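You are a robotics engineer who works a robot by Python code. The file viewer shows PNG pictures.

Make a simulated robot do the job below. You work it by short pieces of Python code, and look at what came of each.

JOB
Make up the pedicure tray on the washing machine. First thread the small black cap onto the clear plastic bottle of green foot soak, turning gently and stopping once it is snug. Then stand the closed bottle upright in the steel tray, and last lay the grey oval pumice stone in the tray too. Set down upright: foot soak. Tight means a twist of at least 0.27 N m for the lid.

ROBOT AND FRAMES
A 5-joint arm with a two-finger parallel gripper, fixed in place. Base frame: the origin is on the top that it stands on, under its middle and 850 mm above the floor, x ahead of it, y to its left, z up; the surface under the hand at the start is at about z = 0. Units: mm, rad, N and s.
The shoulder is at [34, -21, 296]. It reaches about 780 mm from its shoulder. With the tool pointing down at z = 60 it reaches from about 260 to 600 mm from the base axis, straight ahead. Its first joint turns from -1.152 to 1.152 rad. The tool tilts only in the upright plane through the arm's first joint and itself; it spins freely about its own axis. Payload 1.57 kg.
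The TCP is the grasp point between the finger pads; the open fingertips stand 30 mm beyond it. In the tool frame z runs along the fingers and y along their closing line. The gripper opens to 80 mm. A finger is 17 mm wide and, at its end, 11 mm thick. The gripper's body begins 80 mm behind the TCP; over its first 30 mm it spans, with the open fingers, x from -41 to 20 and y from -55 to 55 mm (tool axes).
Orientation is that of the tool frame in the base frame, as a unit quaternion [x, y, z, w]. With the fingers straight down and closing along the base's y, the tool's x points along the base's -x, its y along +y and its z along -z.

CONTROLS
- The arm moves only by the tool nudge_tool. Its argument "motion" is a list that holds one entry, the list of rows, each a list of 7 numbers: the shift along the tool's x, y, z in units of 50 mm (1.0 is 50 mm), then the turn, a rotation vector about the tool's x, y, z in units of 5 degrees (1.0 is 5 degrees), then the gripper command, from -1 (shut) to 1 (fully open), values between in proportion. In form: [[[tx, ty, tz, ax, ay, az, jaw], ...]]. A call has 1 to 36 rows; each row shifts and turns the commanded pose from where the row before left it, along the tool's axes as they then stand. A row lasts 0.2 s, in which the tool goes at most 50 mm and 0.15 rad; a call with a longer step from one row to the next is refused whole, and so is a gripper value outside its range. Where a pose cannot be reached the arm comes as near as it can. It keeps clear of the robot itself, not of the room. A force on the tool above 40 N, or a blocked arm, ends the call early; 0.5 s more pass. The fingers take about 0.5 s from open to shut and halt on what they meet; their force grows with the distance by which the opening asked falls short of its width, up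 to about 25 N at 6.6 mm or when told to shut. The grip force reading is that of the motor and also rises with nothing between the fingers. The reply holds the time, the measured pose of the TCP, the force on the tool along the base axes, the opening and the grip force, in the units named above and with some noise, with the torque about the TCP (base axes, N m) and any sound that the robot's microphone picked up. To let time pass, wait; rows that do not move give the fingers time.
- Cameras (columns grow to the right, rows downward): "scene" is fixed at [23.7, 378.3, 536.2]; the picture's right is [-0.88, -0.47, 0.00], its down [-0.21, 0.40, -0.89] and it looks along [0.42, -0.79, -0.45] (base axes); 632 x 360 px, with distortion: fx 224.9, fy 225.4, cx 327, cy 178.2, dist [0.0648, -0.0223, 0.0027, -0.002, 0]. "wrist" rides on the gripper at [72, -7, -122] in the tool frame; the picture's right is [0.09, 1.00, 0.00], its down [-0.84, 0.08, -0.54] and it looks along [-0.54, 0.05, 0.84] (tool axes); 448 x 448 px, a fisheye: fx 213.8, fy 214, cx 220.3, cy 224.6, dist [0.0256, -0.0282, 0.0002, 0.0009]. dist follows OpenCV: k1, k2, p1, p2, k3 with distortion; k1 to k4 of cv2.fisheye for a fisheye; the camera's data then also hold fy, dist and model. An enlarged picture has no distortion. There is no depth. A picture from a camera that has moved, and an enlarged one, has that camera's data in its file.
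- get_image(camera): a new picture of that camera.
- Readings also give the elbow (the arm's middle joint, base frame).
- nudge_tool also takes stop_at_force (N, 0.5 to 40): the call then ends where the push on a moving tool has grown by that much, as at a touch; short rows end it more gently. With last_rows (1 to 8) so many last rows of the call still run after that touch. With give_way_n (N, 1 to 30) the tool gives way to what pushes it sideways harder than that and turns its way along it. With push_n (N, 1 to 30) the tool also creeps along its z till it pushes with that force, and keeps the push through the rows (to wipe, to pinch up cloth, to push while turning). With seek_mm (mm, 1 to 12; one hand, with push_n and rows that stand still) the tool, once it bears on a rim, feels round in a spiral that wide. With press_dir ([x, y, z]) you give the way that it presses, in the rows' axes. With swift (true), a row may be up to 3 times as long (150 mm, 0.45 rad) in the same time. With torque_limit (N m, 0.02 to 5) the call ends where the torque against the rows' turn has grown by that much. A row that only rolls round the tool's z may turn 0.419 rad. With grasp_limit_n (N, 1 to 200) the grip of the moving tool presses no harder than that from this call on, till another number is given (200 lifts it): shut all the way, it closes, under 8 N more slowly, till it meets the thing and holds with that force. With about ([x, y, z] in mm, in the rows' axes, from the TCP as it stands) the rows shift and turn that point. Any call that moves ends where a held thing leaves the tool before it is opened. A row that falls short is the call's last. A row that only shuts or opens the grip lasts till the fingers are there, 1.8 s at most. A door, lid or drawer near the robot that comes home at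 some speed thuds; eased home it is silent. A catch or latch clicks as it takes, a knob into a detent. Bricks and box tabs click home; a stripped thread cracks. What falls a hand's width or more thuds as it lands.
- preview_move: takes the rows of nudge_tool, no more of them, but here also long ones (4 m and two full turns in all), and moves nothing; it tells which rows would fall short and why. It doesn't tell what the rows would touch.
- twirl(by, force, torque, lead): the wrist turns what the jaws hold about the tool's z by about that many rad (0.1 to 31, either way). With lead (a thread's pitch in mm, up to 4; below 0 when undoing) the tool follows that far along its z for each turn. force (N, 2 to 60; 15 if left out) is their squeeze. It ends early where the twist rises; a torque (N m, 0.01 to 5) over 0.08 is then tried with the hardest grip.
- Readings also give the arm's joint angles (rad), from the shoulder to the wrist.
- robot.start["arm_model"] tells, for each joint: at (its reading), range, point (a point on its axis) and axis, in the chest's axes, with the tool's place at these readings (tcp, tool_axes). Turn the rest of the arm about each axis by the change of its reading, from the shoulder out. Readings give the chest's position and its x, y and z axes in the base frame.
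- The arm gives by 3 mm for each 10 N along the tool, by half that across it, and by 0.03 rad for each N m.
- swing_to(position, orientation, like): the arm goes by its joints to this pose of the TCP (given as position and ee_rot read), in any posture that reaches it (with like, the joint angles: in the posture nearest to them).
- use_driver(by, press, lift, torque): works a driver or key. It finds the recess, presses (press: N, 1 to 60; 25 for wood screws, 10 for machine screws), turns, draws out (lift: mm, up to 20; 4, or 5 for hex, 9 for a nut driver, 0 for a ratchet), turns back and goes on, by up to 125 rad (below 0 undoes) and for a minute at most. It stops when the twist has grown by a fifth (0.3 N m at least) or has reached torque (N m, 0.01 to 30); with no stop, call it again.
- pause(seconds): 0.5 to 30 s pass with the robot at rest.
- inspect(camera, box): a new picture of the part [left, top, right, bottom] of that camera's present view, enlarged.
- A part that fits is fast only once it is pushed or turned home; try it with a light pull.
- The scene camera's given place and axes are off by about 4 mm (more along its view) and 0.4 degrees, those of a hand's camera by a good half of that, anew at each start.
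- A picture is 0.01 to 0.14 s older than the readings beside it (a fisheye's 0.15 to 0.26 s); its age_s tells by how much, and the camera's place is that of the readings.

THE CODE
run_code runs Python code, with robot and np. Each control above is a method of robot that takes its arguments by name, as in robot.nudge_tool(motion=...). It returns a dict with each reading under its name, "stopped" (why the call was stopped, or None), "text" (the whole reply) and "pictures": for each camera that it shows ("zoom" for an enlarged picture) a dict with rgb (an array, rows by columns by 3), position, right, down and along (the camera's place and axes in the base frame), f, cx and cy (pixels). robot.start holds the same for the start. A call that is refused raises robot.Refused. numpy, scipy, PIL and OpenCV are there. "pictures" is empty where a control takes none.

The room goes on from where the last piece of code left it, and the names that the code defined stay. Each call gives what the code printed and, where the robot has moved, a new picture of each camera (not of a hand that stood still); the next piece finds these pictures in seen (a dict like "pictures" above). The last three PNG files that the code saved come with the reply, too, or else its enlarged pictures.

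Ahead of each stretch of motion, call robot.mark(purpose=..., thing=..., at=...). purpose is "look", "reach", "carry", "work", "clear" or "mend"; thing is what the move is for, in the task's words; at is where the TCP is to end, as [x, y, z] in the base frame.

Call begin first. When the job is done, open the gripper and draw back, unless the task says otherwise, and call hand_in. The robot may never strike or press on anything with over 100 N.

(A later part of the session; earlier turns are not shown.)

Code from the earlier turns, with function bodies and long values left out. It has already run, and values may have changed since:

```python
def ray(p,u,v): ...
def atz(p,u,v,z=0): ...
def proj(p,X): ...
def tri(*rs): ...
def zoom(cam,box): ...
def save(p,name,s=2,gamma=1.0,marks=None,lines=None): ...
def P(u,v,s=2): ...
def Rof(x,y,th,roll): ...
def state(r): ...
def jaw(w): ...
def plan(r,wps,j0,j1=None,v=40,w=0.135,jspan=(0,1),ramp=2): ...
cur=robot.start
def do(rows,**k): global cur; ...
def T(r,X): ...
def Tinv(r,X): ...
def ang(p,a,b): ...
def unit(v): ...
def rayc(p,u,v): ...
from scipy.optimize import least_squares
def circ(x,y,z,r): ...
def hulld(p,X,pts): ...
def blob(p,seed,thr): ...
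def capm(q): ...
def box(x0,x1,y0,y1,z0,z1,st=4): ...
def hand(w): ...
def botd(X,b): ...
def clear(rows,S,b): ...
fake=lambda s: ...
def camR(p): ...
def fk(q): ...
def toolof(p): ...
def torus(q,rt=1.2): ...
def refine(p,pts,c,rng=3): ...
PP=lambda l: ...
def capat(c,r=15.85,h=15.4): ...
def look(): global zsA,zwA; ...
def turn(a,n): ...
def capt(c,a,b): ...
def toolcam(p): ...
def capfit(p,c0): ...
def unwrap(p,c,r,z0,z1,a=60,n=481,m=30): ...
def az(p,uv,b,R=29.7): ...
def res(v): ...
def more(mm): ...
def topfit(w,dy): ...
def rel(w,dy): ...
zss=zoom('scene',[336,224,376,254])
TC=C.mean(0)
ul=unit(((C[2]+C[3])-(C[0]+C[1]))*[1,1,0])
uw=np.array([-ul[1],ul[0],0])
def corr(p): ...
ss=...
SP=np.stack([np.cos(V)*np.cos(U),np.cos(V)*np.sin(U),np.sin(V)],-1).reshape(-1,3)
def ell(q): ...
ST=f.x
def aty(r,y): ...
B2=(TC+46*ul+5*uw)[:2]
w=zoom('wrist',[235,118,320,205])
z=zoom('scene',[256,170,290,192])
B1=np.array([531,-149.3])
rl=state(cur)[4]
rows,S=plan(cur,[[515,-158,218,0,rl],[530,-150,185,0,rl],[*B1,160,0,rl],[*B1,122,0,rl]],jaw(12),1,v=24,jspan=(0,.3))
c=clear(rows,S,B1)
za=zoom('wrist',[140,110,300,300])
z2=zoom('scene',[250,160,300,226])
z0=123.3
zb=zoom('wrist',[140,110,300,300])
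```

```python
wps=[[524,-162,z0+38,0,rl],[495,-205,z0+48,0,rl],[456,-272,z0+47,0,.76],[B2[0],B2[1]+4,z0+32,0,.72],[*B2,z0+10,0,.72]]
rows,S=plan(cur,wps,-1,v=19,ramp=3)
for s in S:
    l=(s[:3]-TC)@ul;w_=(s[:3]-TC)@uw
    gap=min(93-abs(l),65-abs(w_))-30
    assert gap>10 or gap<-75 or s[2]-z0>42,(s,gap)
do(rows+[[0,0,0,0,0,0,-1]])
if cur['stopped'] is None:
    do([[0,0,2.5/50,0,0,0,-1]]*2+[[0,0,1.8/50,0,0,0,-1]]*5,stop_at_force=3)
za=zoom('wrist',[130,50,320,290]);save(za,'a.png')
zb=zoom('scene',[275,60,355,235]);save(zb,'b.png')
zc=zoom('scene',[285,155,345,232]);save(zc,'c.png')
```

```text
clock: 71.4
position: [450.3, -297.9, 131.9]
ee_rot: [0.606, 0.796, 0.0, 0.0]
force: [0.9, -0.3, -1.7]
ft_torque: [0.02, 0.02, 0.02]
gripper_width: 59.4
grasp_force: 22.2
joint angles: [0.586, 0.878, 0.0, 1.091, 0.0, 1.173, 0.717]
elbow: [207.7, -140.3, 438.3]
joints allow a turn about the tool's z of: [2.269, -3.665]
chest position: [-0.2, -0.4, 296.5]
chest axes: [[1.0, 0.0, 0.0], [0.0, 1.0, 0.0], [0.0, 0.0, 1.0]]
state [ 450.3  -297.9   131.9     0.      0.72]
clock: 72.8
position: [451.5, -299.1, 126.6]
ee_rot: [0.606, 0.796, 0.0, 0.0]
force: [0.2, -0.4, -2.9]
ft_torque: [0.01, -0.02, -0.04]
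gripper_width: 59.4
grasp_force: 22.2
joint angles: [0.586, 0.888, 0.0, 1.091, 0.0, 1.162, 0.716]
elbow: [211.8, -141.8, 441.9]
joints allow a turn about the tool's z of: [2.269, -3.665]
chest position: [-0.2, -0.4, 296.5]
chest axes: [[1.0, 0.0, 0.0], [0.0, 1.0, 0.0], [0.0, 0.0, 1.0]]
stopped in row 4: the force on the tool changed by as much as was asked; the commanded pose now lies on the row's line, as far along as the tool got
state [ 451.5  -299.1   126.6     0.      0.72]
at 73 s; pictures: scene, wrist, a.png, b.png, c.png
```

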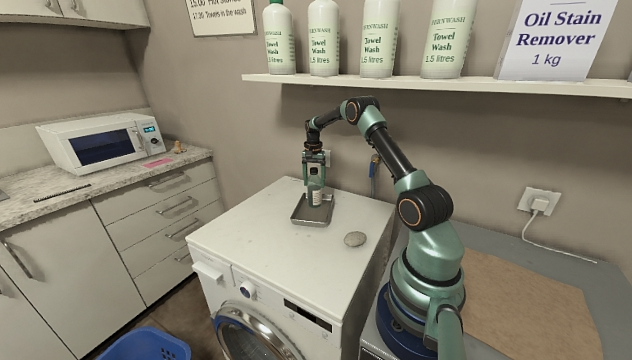

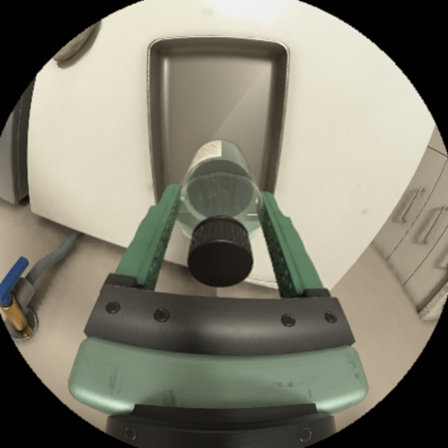

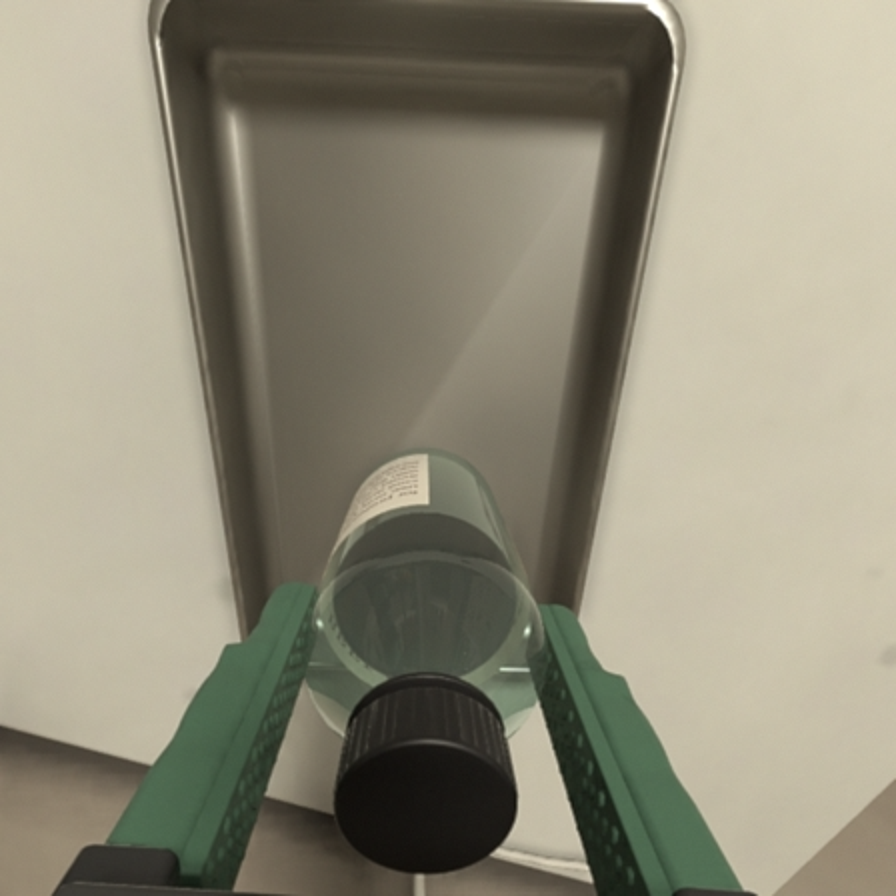

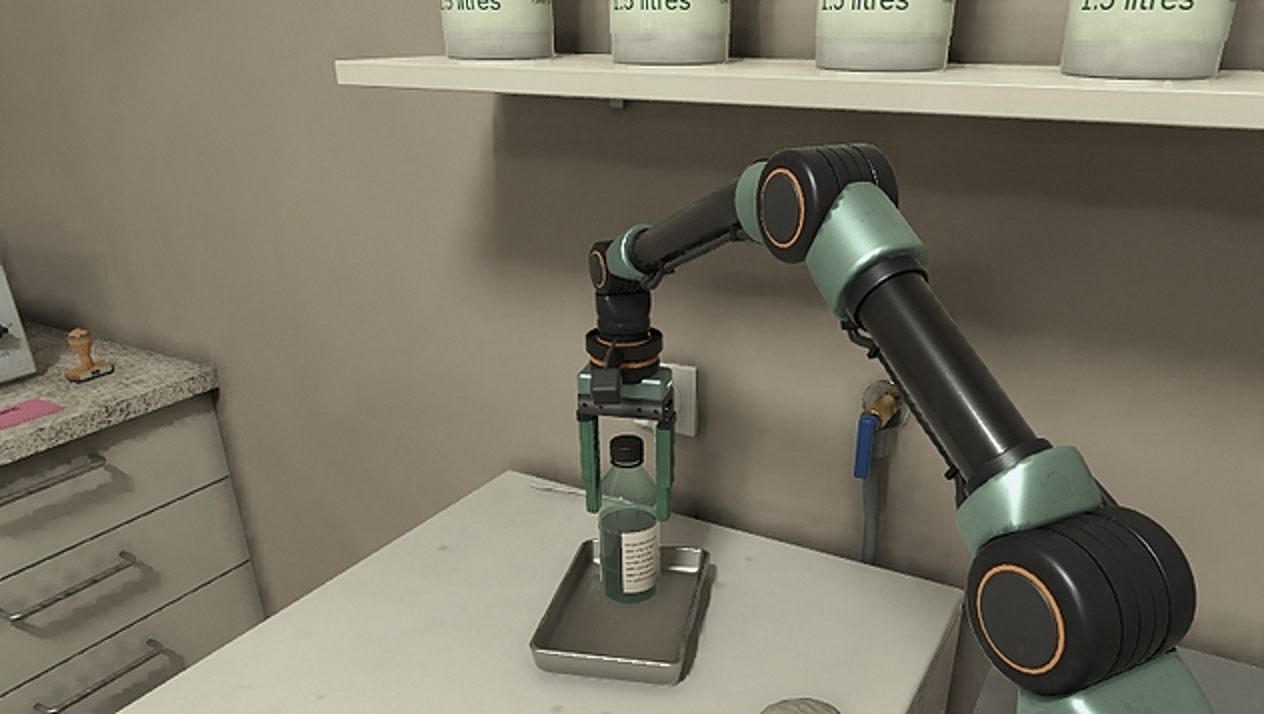

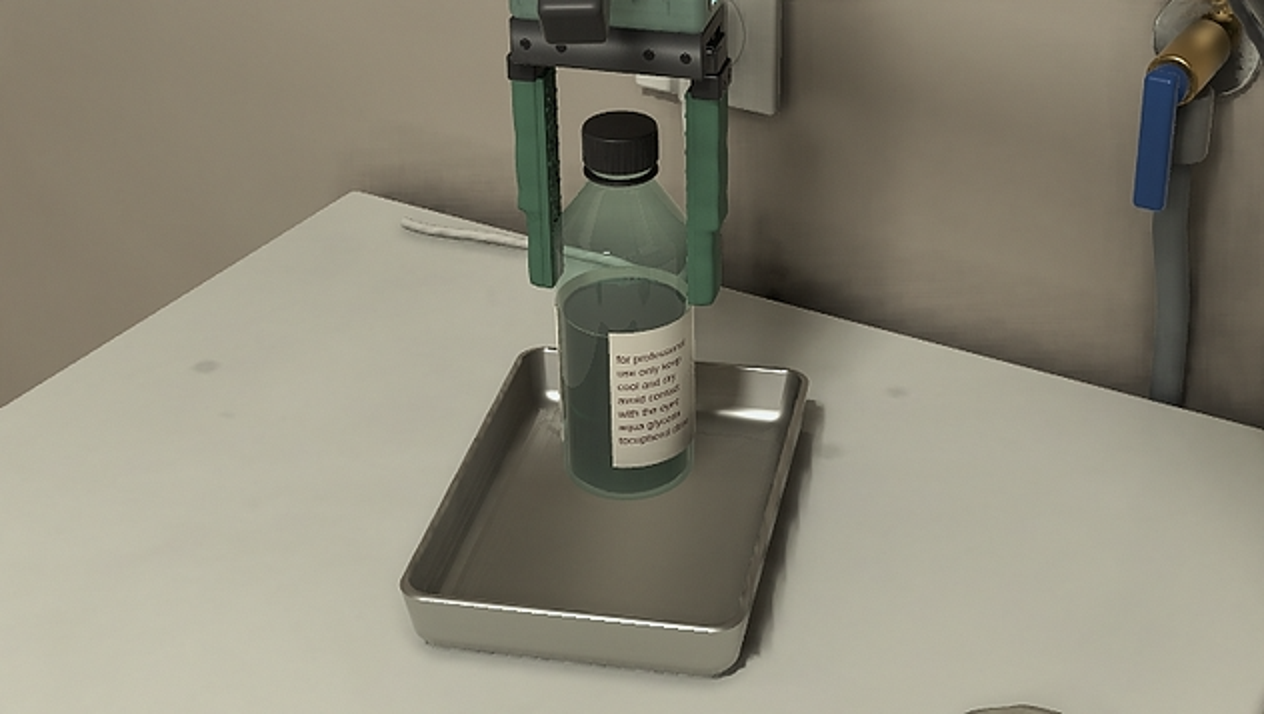

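```python
B2=np.array([451.2,-298.8])
out=np.r_[B2-72*ul[:2],134]
robot.mark(purpose='clear',thing='closed bottle of foot soak',at=list(map(float,out)))
do([[0,0,1.3/50,0,0,0,-1],[0,0,0,0,0,0,-1]])
if cur['force'][2]>-1.5:
    do([[0,0,0,0,0,0,1]])
    rs_=float(np.arctan2(-180,219)-(ST[5]-np.pi));print(rs_)
    rows,S=plan(cur,[[*(B2-35*ul[:2]),130,0,.76],[*out,0,.82],[310,-188,122,0,1.15],[219,-180,85,0,rs_]],1,v=36,ramp=3)
    c=clear(rows,S,B2);print(c);assert c.min()>7
    robot.mark(purpose='reach',thing='grey oval pumice stone',at=[219,-180,36])
    do(rows+[[0,0,0,0,0,0,1]])
    zw20=zoom('wrist',[145,105,300,240]);save(zw20,'a.png')
    zc=zoom('scene',[285,160,385,255]);save(zc,'b.png')
```

```text
clock: 73.3
position: [451.6, -299.2, 126.5]
ee_rot: [0.606, 0.796, 0.0, 0.0]
force: [-0.5, -0.2, -0.7]
ft_torque: [0.03, 0.04, 0.0]
gripper_width: 59.4
grasp_force: 22.0
joint angles: [0.586, 0.888, 0.0, 1.089, 0.0, 1.162, 0.716]
elbow: [211.8, -141.8, 441.9]
joints allow a turn about the tool's z of: [2.269, -3.665]
chest position: [-0.2, -0.4, 296.5]
chest axes: [[1.0, 0.0, 0.0], [0.0, 1.0, 0.0], [0.0, 0.0, 1.0]]
state [ 451.6  -299.2   126.5     0.      0.72]
clock: 74.1
position: [452.0, -300.1, 125.7]
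ee_rot: [0.606, 0.796, 0.0, 0.0]
force: [-0.6, -0.7, -0.8]
mean force: [-0.34, -0.09, 0.2]
ft_torque: [0.0, -0.01, 0.0]
gripper_width: 79.9
grasp_force: 0.0
joint angles: [0.586, 0.89, 0.0, 1.091, 0.0, 1.161, 0.716]
elbow: [215.9, -139.9, 439.8]
joints allow a turn about the tool's z of: [2.269, -3.665]
chest position: [-0.2, -0.4, 296.5]
chest axes: [[1.0, 0.0, 0.0], [0.0, 1.0, 0.0], [0.0, 0.0, 1.0]]
state [ 452.   -300.1   125.7     0.      0.72]
1.408130416359345
[  9.8   11.47  25.48  47.18  60.86  72.8   92.17 114.67 139.63 158.76
 171.12 176.53]
clock: 76.9
position: [217.9, -179.6, 84.3]
ee_rot: [0.866, 0.5, 0.0, 0.001]
force: [0.1, -0.3, -0.3]
ft_torque: [0.02, 0.02, -0.02]
gripper_width: 79.9
grasp_force: 0.1
joint angles: [0.689, 0.162, 0.0, 2.438, 0.0, 0.541, 1.405]
elbow: [81.2, -66.5, 545.6]
joints allow a turn about the tool's z of: [1.571, -4.363]
chest position: [-0.2, -0.4, 296.5]
chest axes: [[1.0, 0.0, 0.0], [0.0, 1.0, 0.0], [0.0, 0.0, 1.0]]
state [ 217.9  -179.6    84.3     0.      1.41]
at 77 s; pictures: scene, wrist, a.png, b.png
```

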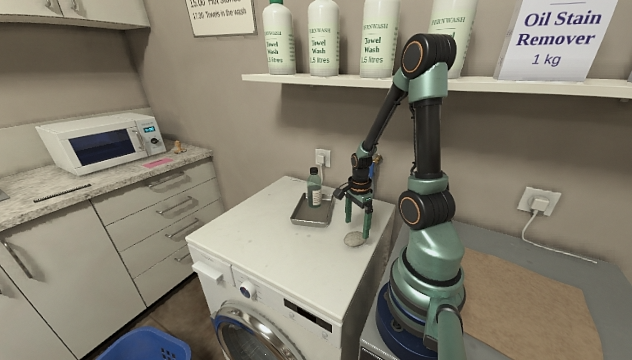

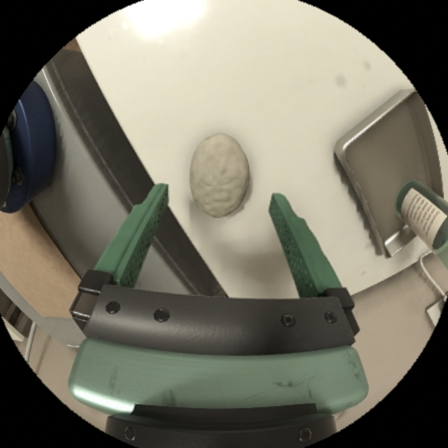

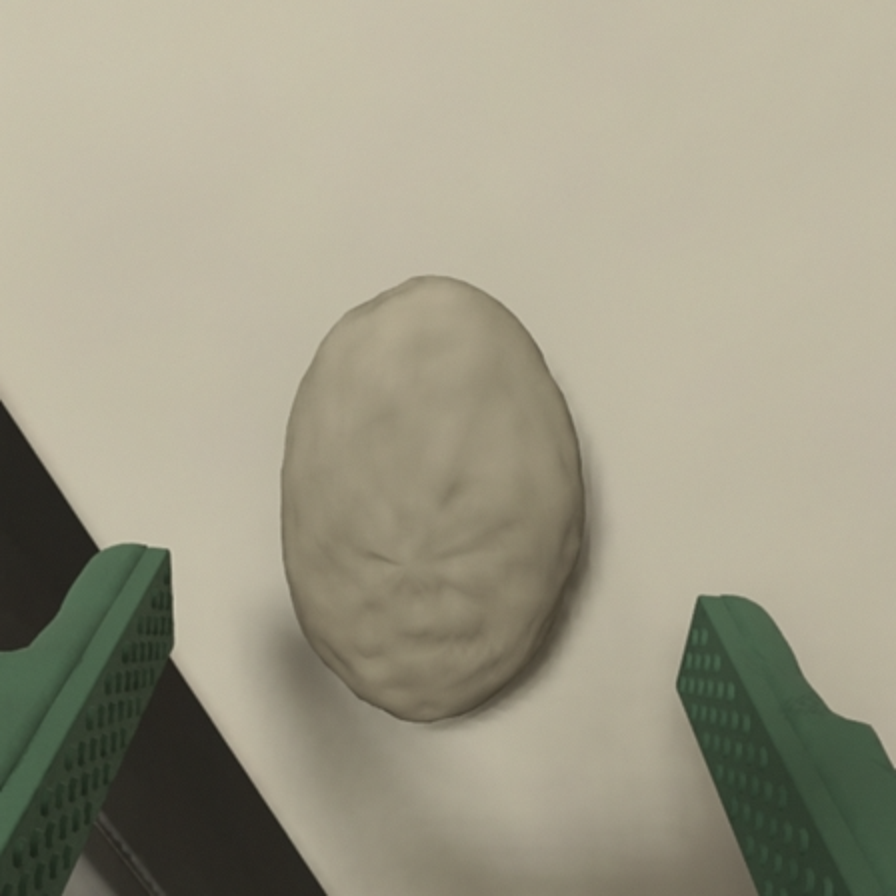

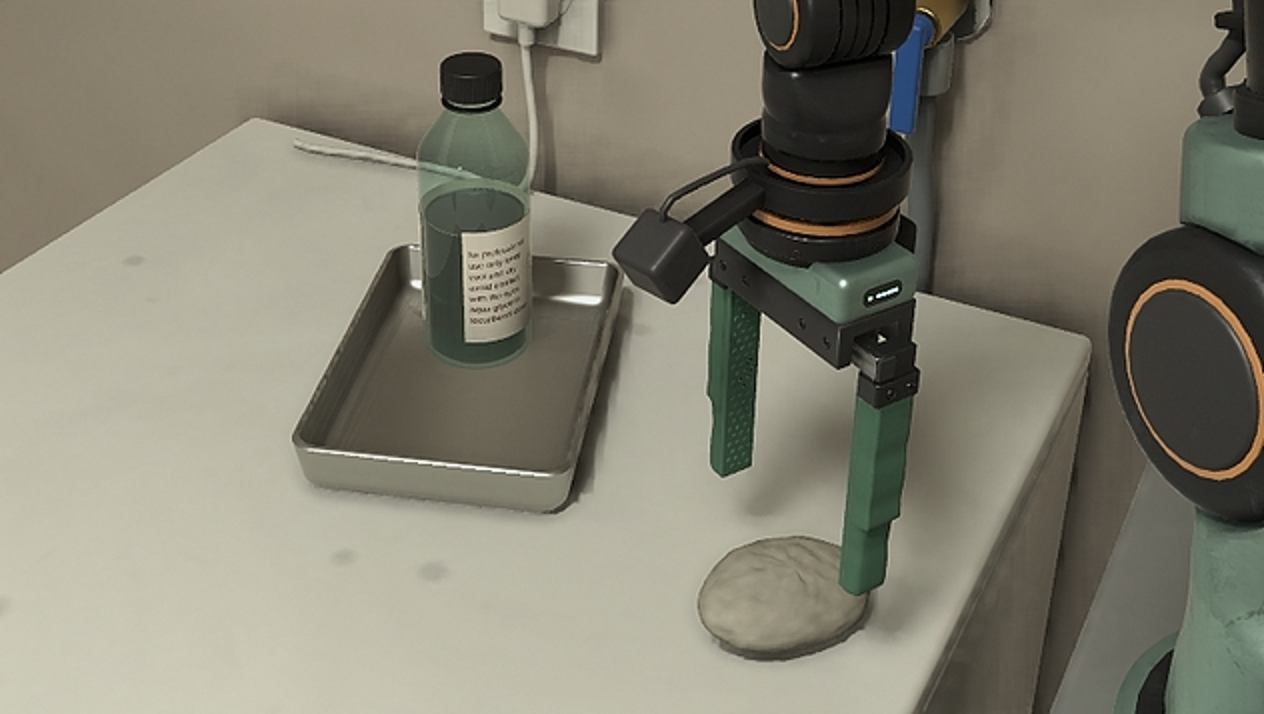

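```python
s20=PP([(430,275),(470,285),(510,315),(545,360),(575,430),(584,500),(575,570),(550,630),(510,680),(470,711),(425,721),(380,710),(330,668),(300,620),(283,550),(281,480),(292,405),(320,345),(350,311),(390,290)])
f=least_squares(lambda q:np.r_[hulld(zss,ell(q)+q[6]*zss['right']+q[7]*zss['down'],ss)/4,hulld(zw20,ell(q),s20)/2.5],ST);print(f.x,np.degrees(f.x[5]));ST2=f.x
tc=toolof(zw20);off=Tinv(tc,[ST2[0],ST2[1],ST2[4]]);print(off)
assert np.hypot(*off[:2])<8
tg=T(cur,[off[0]+1,off[1],0]);rs_=float(np.arctan2(tg[1],tg[0])-(ST2[5]-np.pi))
rows,S=plan(cur,[[tg[0],tg[1],62,0,rs_],[tg[0],tg[1],35,0,rs_]],1,v=18,ramp=1)
robot.mark(purpose='reach',thing='grey oval pumice stone',at=[float(tg[0]),float(tg[1]),35])
do(rows+[[0,0,0,0,0,0,-1]]*2,grasp_limit_n=18)
zw21=zoom('wrist',[145,115,300,260]);save(zw21,'a.png')
zc=zoom('scene',[330,210,385,256]);save(zc,'b.png')
```

```text
[ 217.1  -177.02   42.16   29.5    14.96    1.08    1.85   -3.19] 62.12387561979202
[ 0.39 -0.84 69.9 ]
clock: 79.8
position: [218.2, -177.4, 36.5]
ee_rot: [0.857, 0.516, 0.0, 0.001]
force: [-0.3, -0.4, -0.2]
mean force: [0.2, 0.09, 0.22]
ft_torque: [0.0, 0.01, -0.01]
gripper_width: 55.1
grasp_force: 15.0
joint angles: [0.684, 0.372, 0.0, 2.424, 0.0, 0.344, 1.374]
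elbow: [119.8, -100.6, 527.3]
joints allow a turn about the tool's z of: [1.571, -4.363]
chest position: [-0.2, -0.4, 296.5]
chest axes: [[1.0, 0.0, 0.0], [0.0, 1.0, 0.0], [0.0, 0.0, 1.0]]
state [ 218.2  -177.4    36.5     0.      1.38]
at 80 s; pictures: scene, wrist, a.png, b.png
```

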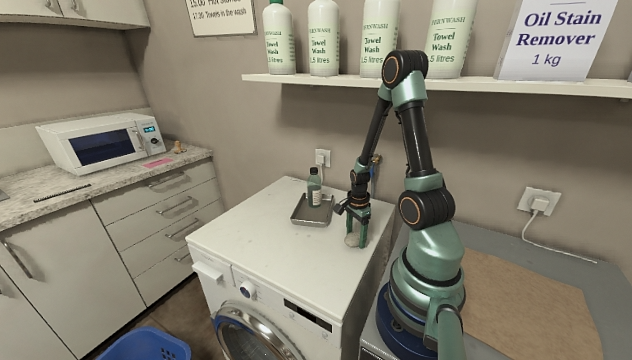

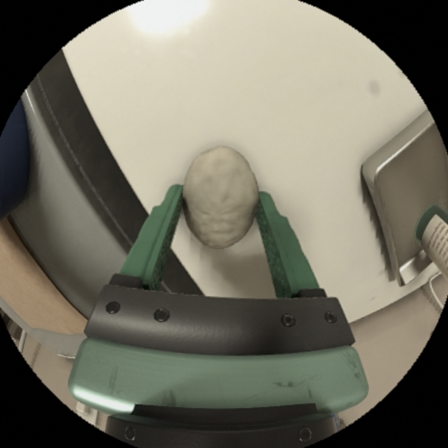

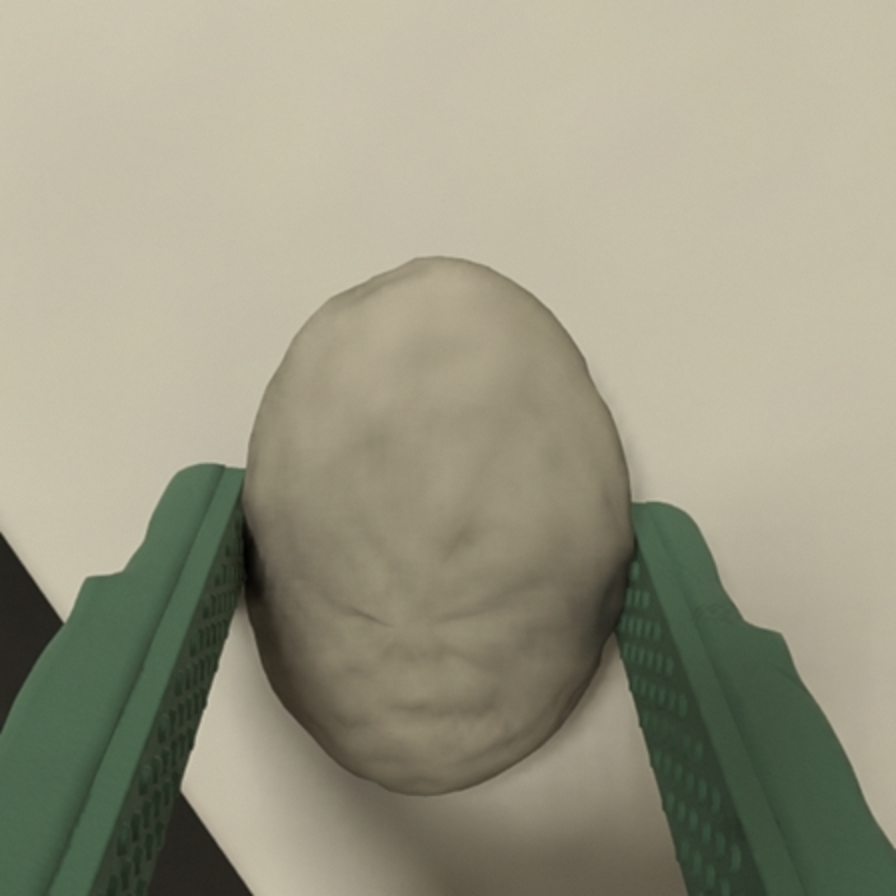

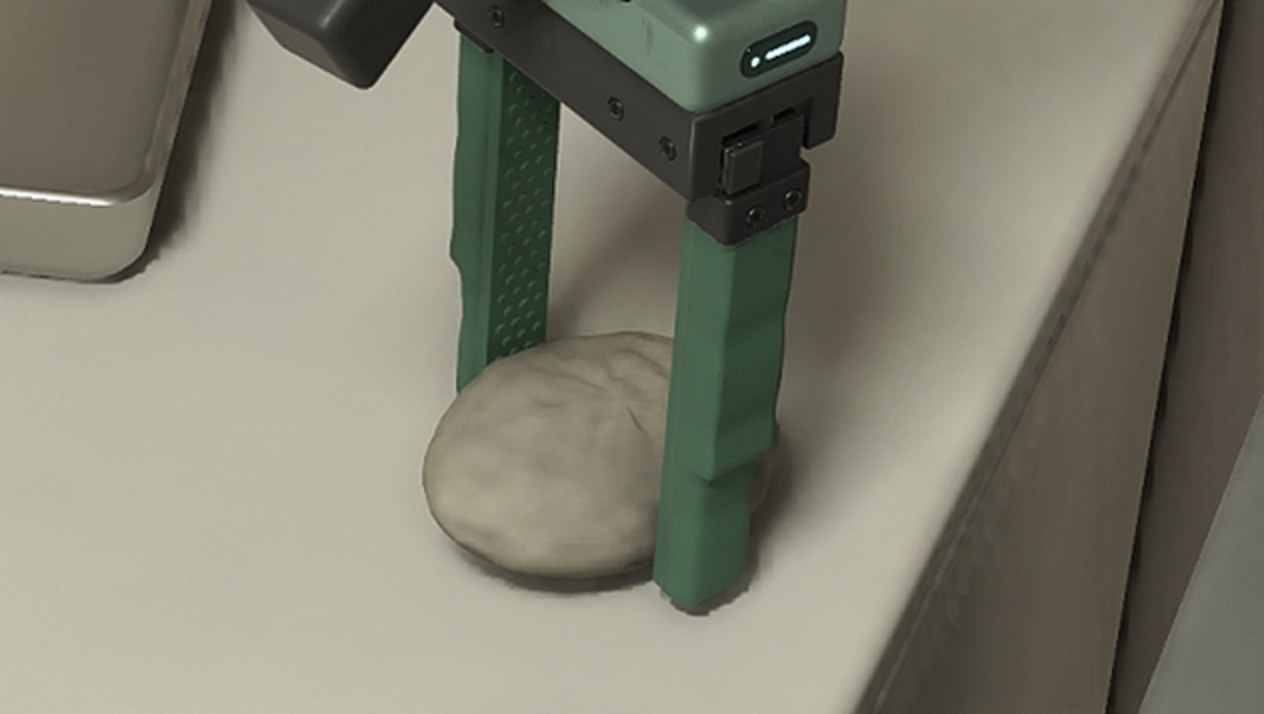

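```python
G=(TC-41*ul-2*uw)[:2];rg_=float(np.arctan2(G[1],G[0])-np.arctan2(ul[1],ul[0]));s=state(cur);zs0=36.0
robot.mark(purpose='carry',thing='grey oval pumice stone',at=[float(G[0]),float(G[1]),39.5])
rows,S=plan(cur,[[s[0]+5,s[1]-1,zs0+25,0,s[4]-.01],[290,-190,zs0+52,0,1.15],[G[0]-22,G[1]+8,zs0+50,0,rg_+.04],[G[0]-2,G[1]+1,zs0+35,0,rg_],[*G,zs0+11,0,rg_]],-1,v=25,ramp=4)
c=clear([r[:6]+[jaw(56)] for r in rows],S,B2);print(c)
for s_ in S:
    X=s_[:3]+Rof(s_[0],s_[1],0,s_[4]).apply(np.r_[SP*[42,29,15]+[0,0,21],hand(56)])
    l=(X-TC)@ul;w_=(X-TC)@uw;e=np.maximum(np.abs(l)-95,np.abs(w_)-67)
    print(round(np.hypot(np.maximum(np.abs(e)-2,0),np.maximum(X[:,2]-32,0)).min(),1),end=' ')
assert c.min()>10
do([[0,0,0,0,0,0,-1]]+rows+[[0,0,0,0,0,0,-1]])
zw22=zoom('wrist',[110,70,330,300]);save(zw22,'a.png')
zc=zoom('scene',[280,155,350,235]);save(zc,'b.png')
```

```text
[177.68 176.78 173.43 160.44 138.58 116.34  94.91  74.2   58.4   49.63
  40.73  32.02  24.7   19.98  17.75]
68.9 67.8 64.5 51.6 35.8 26.7 24.6 20.1 20.1 21.8 23.8 18.9 11.5 9.9 10.0 clock: 83.4
position: [416.1, -220.3, 44.6]
ee_rot: [0.579, 0.816, -0.001, -0.003]
force: [-0.2, -1.0, -1.2]
ft_torque: [-0.01, 0.01, 0.0]
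gripper_width: 55.1
grasp_force: 15.1
joint angles: [0.487, 0.806, 0.0, 1.552, 0.0, 0.792, 0.747]
elbow: [211.7, -109.5, 456.2]
joints allow a turn about the tool's z of: [2.269, -3.665]
chest position: [-0.2, -0.4, 296.5]
chest axes: [[1.0, 0.0, 0.0], [0.0, 1.0, 0.0], [0.0, 0.0, 1.0]]
state [ 416.1  -220.3    44.6    -0.01    0.75]
at 83 s; pictures: scene, wrist, a.png, b.png
```

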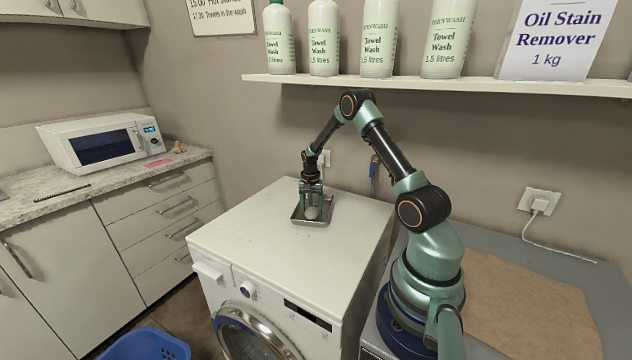

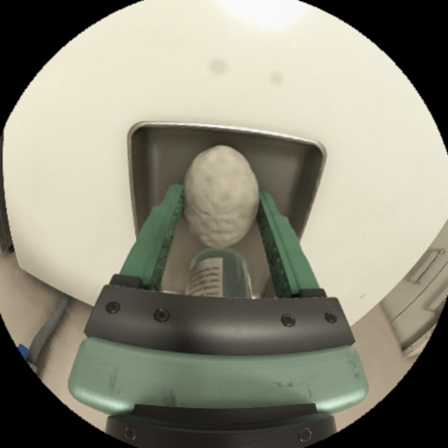

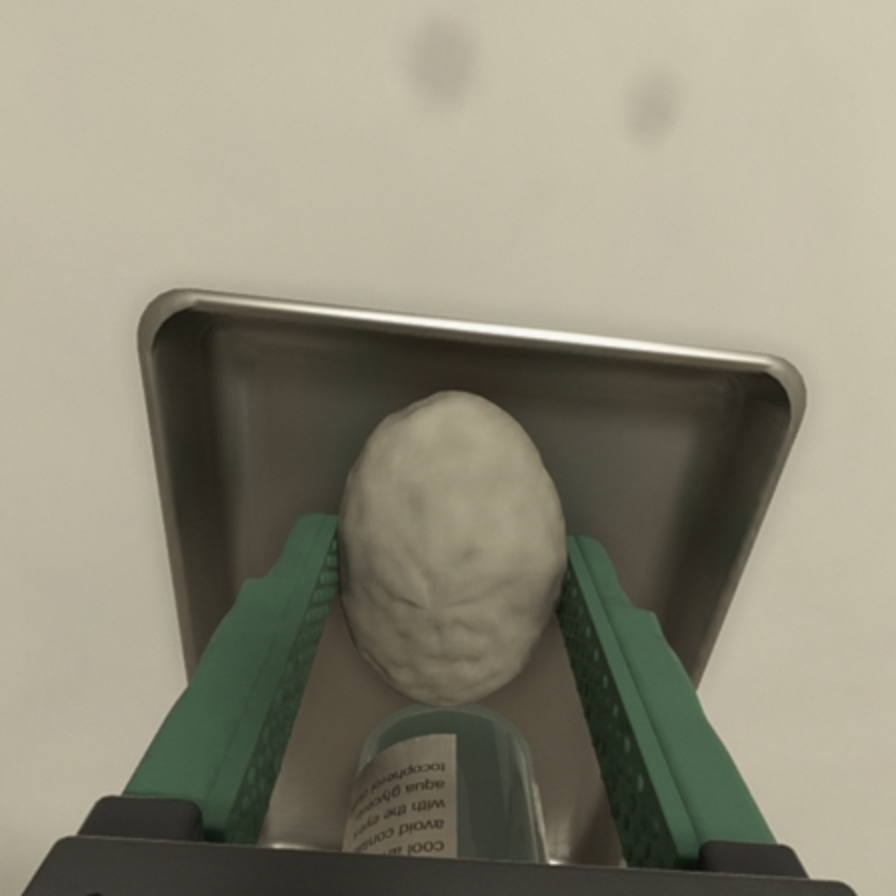

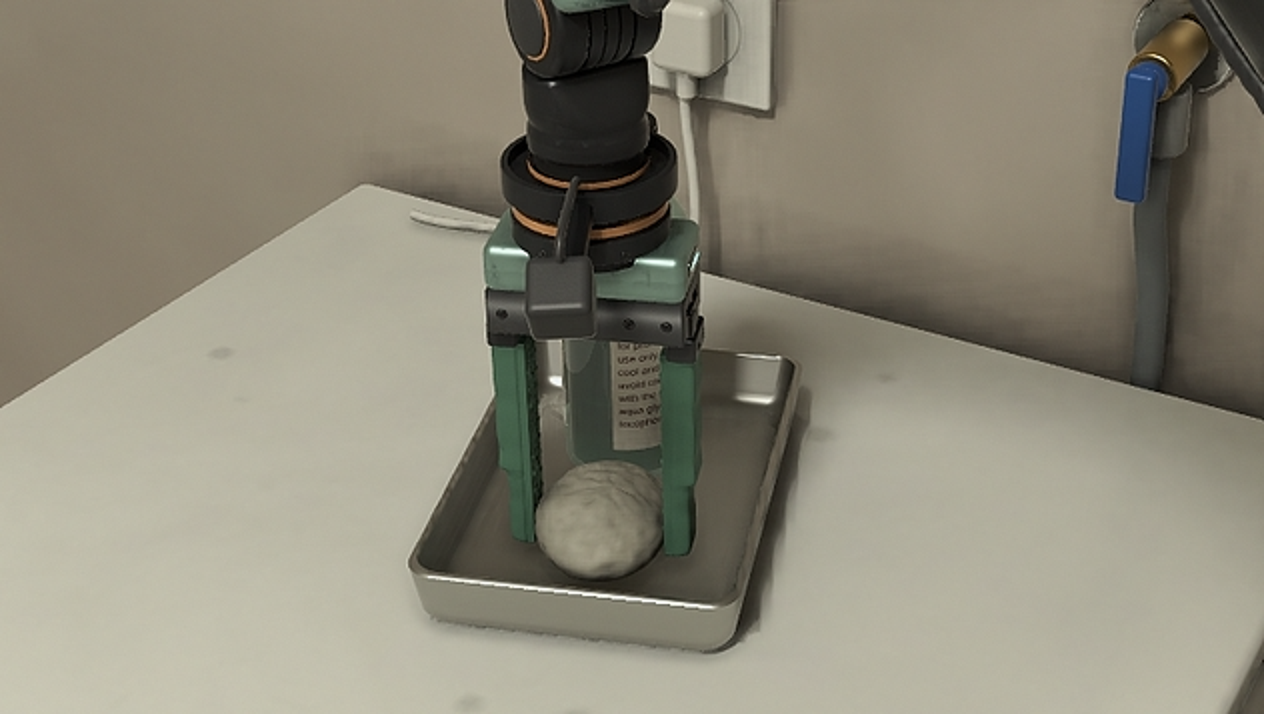

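```python
do([[0,0,2/50,0,0,0,-1]]*2+[[0,0,1.6/50,0,0,0,-1]]*3,stop_at_force=2.5)
s=state(cur)
if s[2]<41.5:
    robot.mark(purpose='clear',thing='grey oval pumice stone',at=[370,-120,200])
    do([[0,0,0,0,0,0,jaw(74)]])
    s=state(cur)
    rows,S=plan(cur,[[s[0]-3,s[1]+8,90,0,s[4]],[370,-120,200,0,s[4]]],jaw(74),1,v=36,jspan=(.4,.7))
    assert clear(rows,S,B2).min()>10
    do(rows)
    zf=zoom('scene',[283,158,347,234]);save(zf,'a.png')
    zf2=zoom('scene',[300,162,328,182]);save(zf2,'b.png',gamma=.7)
    zf3=zoom('wrist',[150,140,300,300]);save(zf3,'c.png')
```

```text
clock: 84.9
position: [416.1, -220.8, 39.9]
ee_rot: [0.579, 0.815, -0.001, -0.003]
force: [0.3, -1.6, 0.1]
ft_torque: [-0.03, 0.03, -0.02]
gripper_width: 55.1
grasp_force: 14.9
joint angles: [0.487, 0.82, 0.0, 1.548, 0.0, 0.78, 0.747]
elbow: [216.0, -116.4, 455.2]
joints allow a turn about the tool's z of: [2.269, -3.665]
chest position: [-0.2, -0.4, 296.5]
chest axes: [[1.0, 0.0, 0.0], [0.0, 1.0, 0.0], [0.0, 0.0, 1.0]]
stopped in row 5: the force on the tool changed by as much as was asked; the commanded pose now lies on the row's line, as far along as the tool got
state [ 416.1  -220.8    39.9    -0.01    0.75]
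clock: 85.5
position: [415.3, -220.9, 40.0]
ee_rot: [0.579, 0.815, 0.0, -0.003]
force: [-0.5, -0.1, 0.1]
mean force: [-0.12, -0.3, 0.38]
ft_torque: [-0.02, 0.01, 0.01]
gripper_width: 74.4
grasp_force: 0.0
joint angles: [0.487, 0.817, 0.0, 1.553, 0.0, 0.777, 0.747]
elbow: [216.2, -115.3, 453.6]
joints allow a turn about the tool's z of: [2.269, -3.665]
chest position: [-0.2, -0.4, 296.5]
chest axes: [[1.0, 0.0, 0.0], [0.0, 1.0, 0.0], [0.0, 0.0, 1.0]]
state [ 415.3  -220.9    40.     -0.01    0.75]
clock: 87.6
position: [370.6, -119.2, 199.7]
ee_rot: [0.504, 0.864, 0.0, 0.0]
force: [1.0, 0.7, 0.8]
ft_torque: [-0.02, 0.02, -0.01]
gripper_width: 79.9
grasp_force: 0.0
joint angles: [0.311, 0.197, 0.0, 1.89, 0.0, 1.052, 0.747]
elbow: [108.9, -34.4, 546.4]
joints allow a turn about the tool's z of: [2.269, -3.665]
chest position: [-0.2, -0.4, 296.5]
chest axes: [[1.0, 0.0, 0.0], [0.0, 1.0, 0.0], [0.0, 0.0, 1.0]]
state [ 370.6  -119.2   199.7     0.      0.74]
at 88 s; pictures: scene, wrist, a.png, b.png, c.png
```

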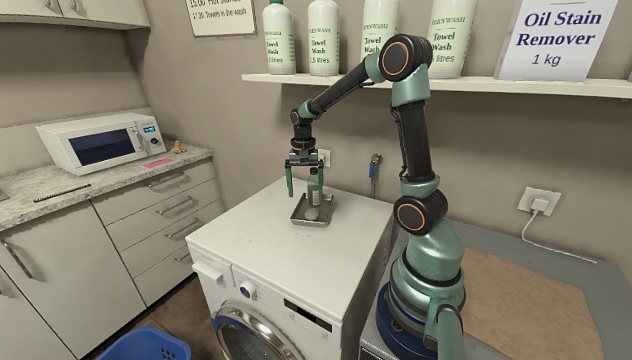

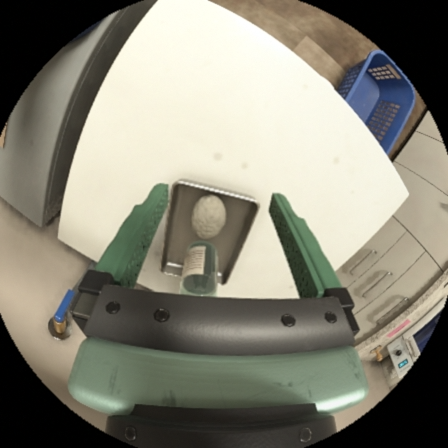

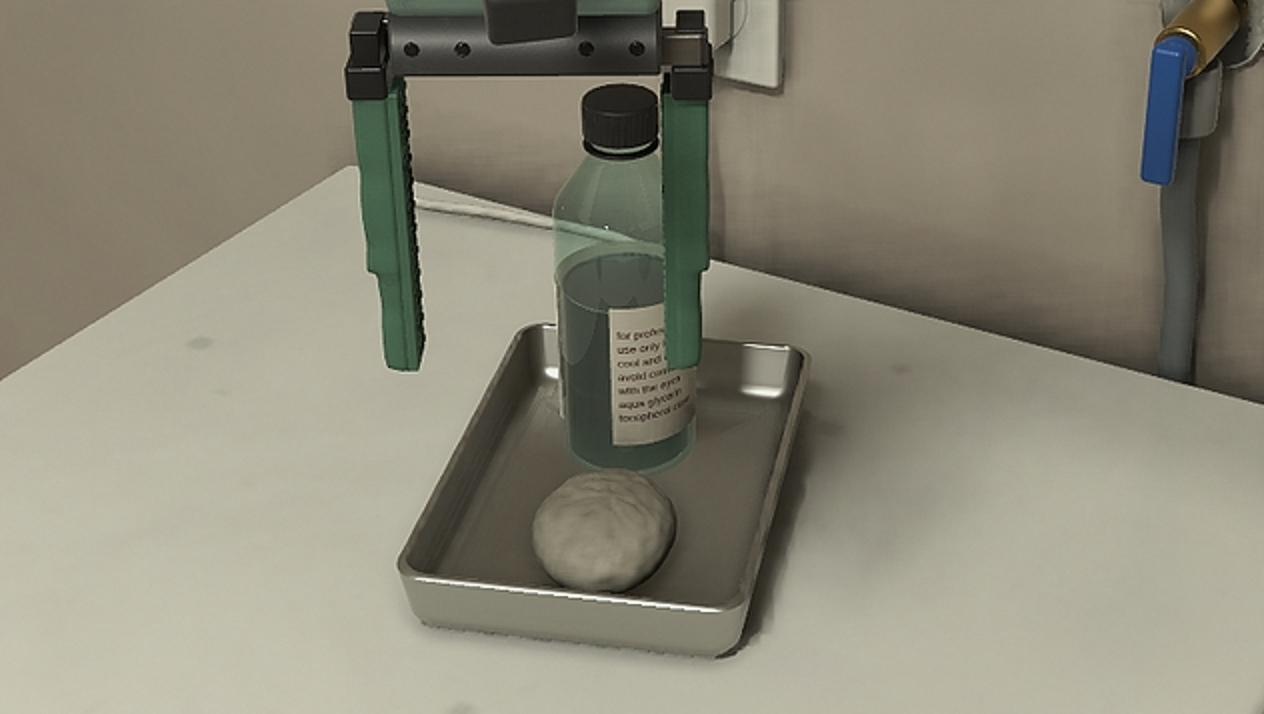

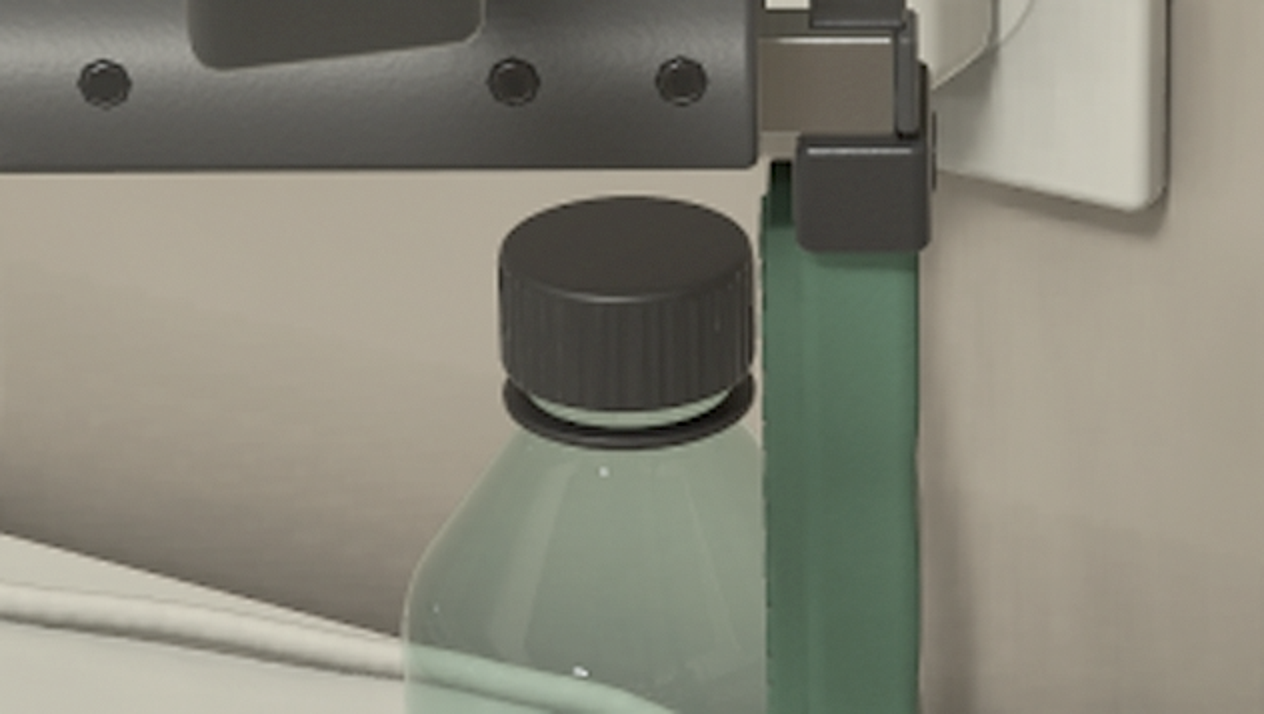

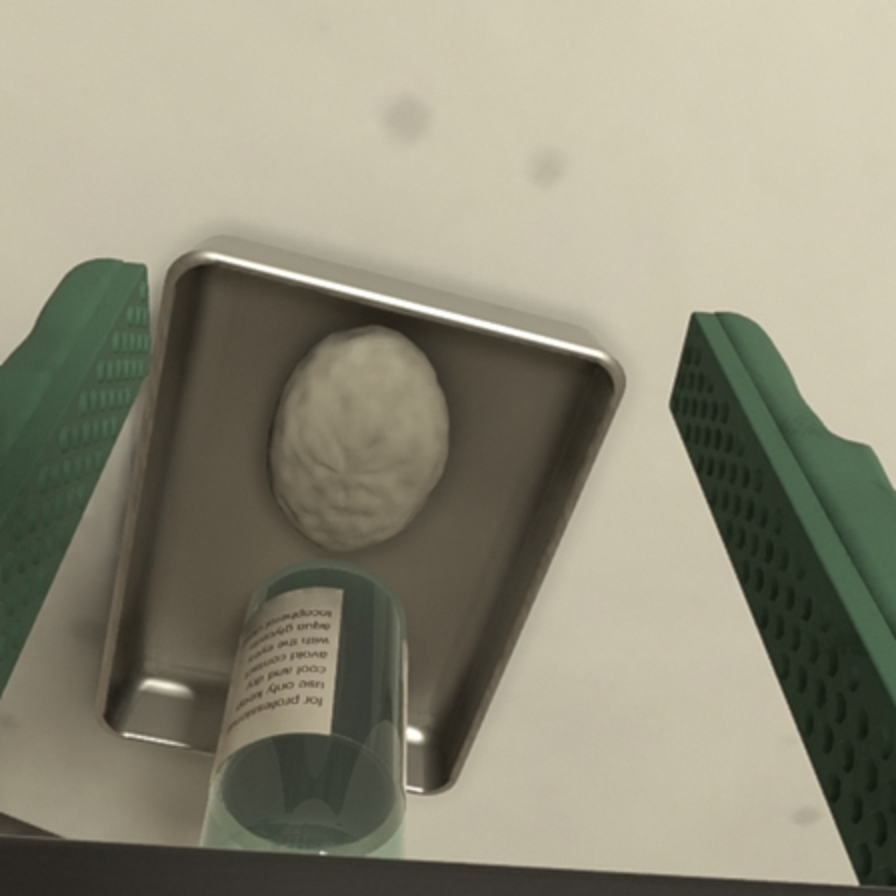

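Request:
hand_in()

```text
Handed in.
```

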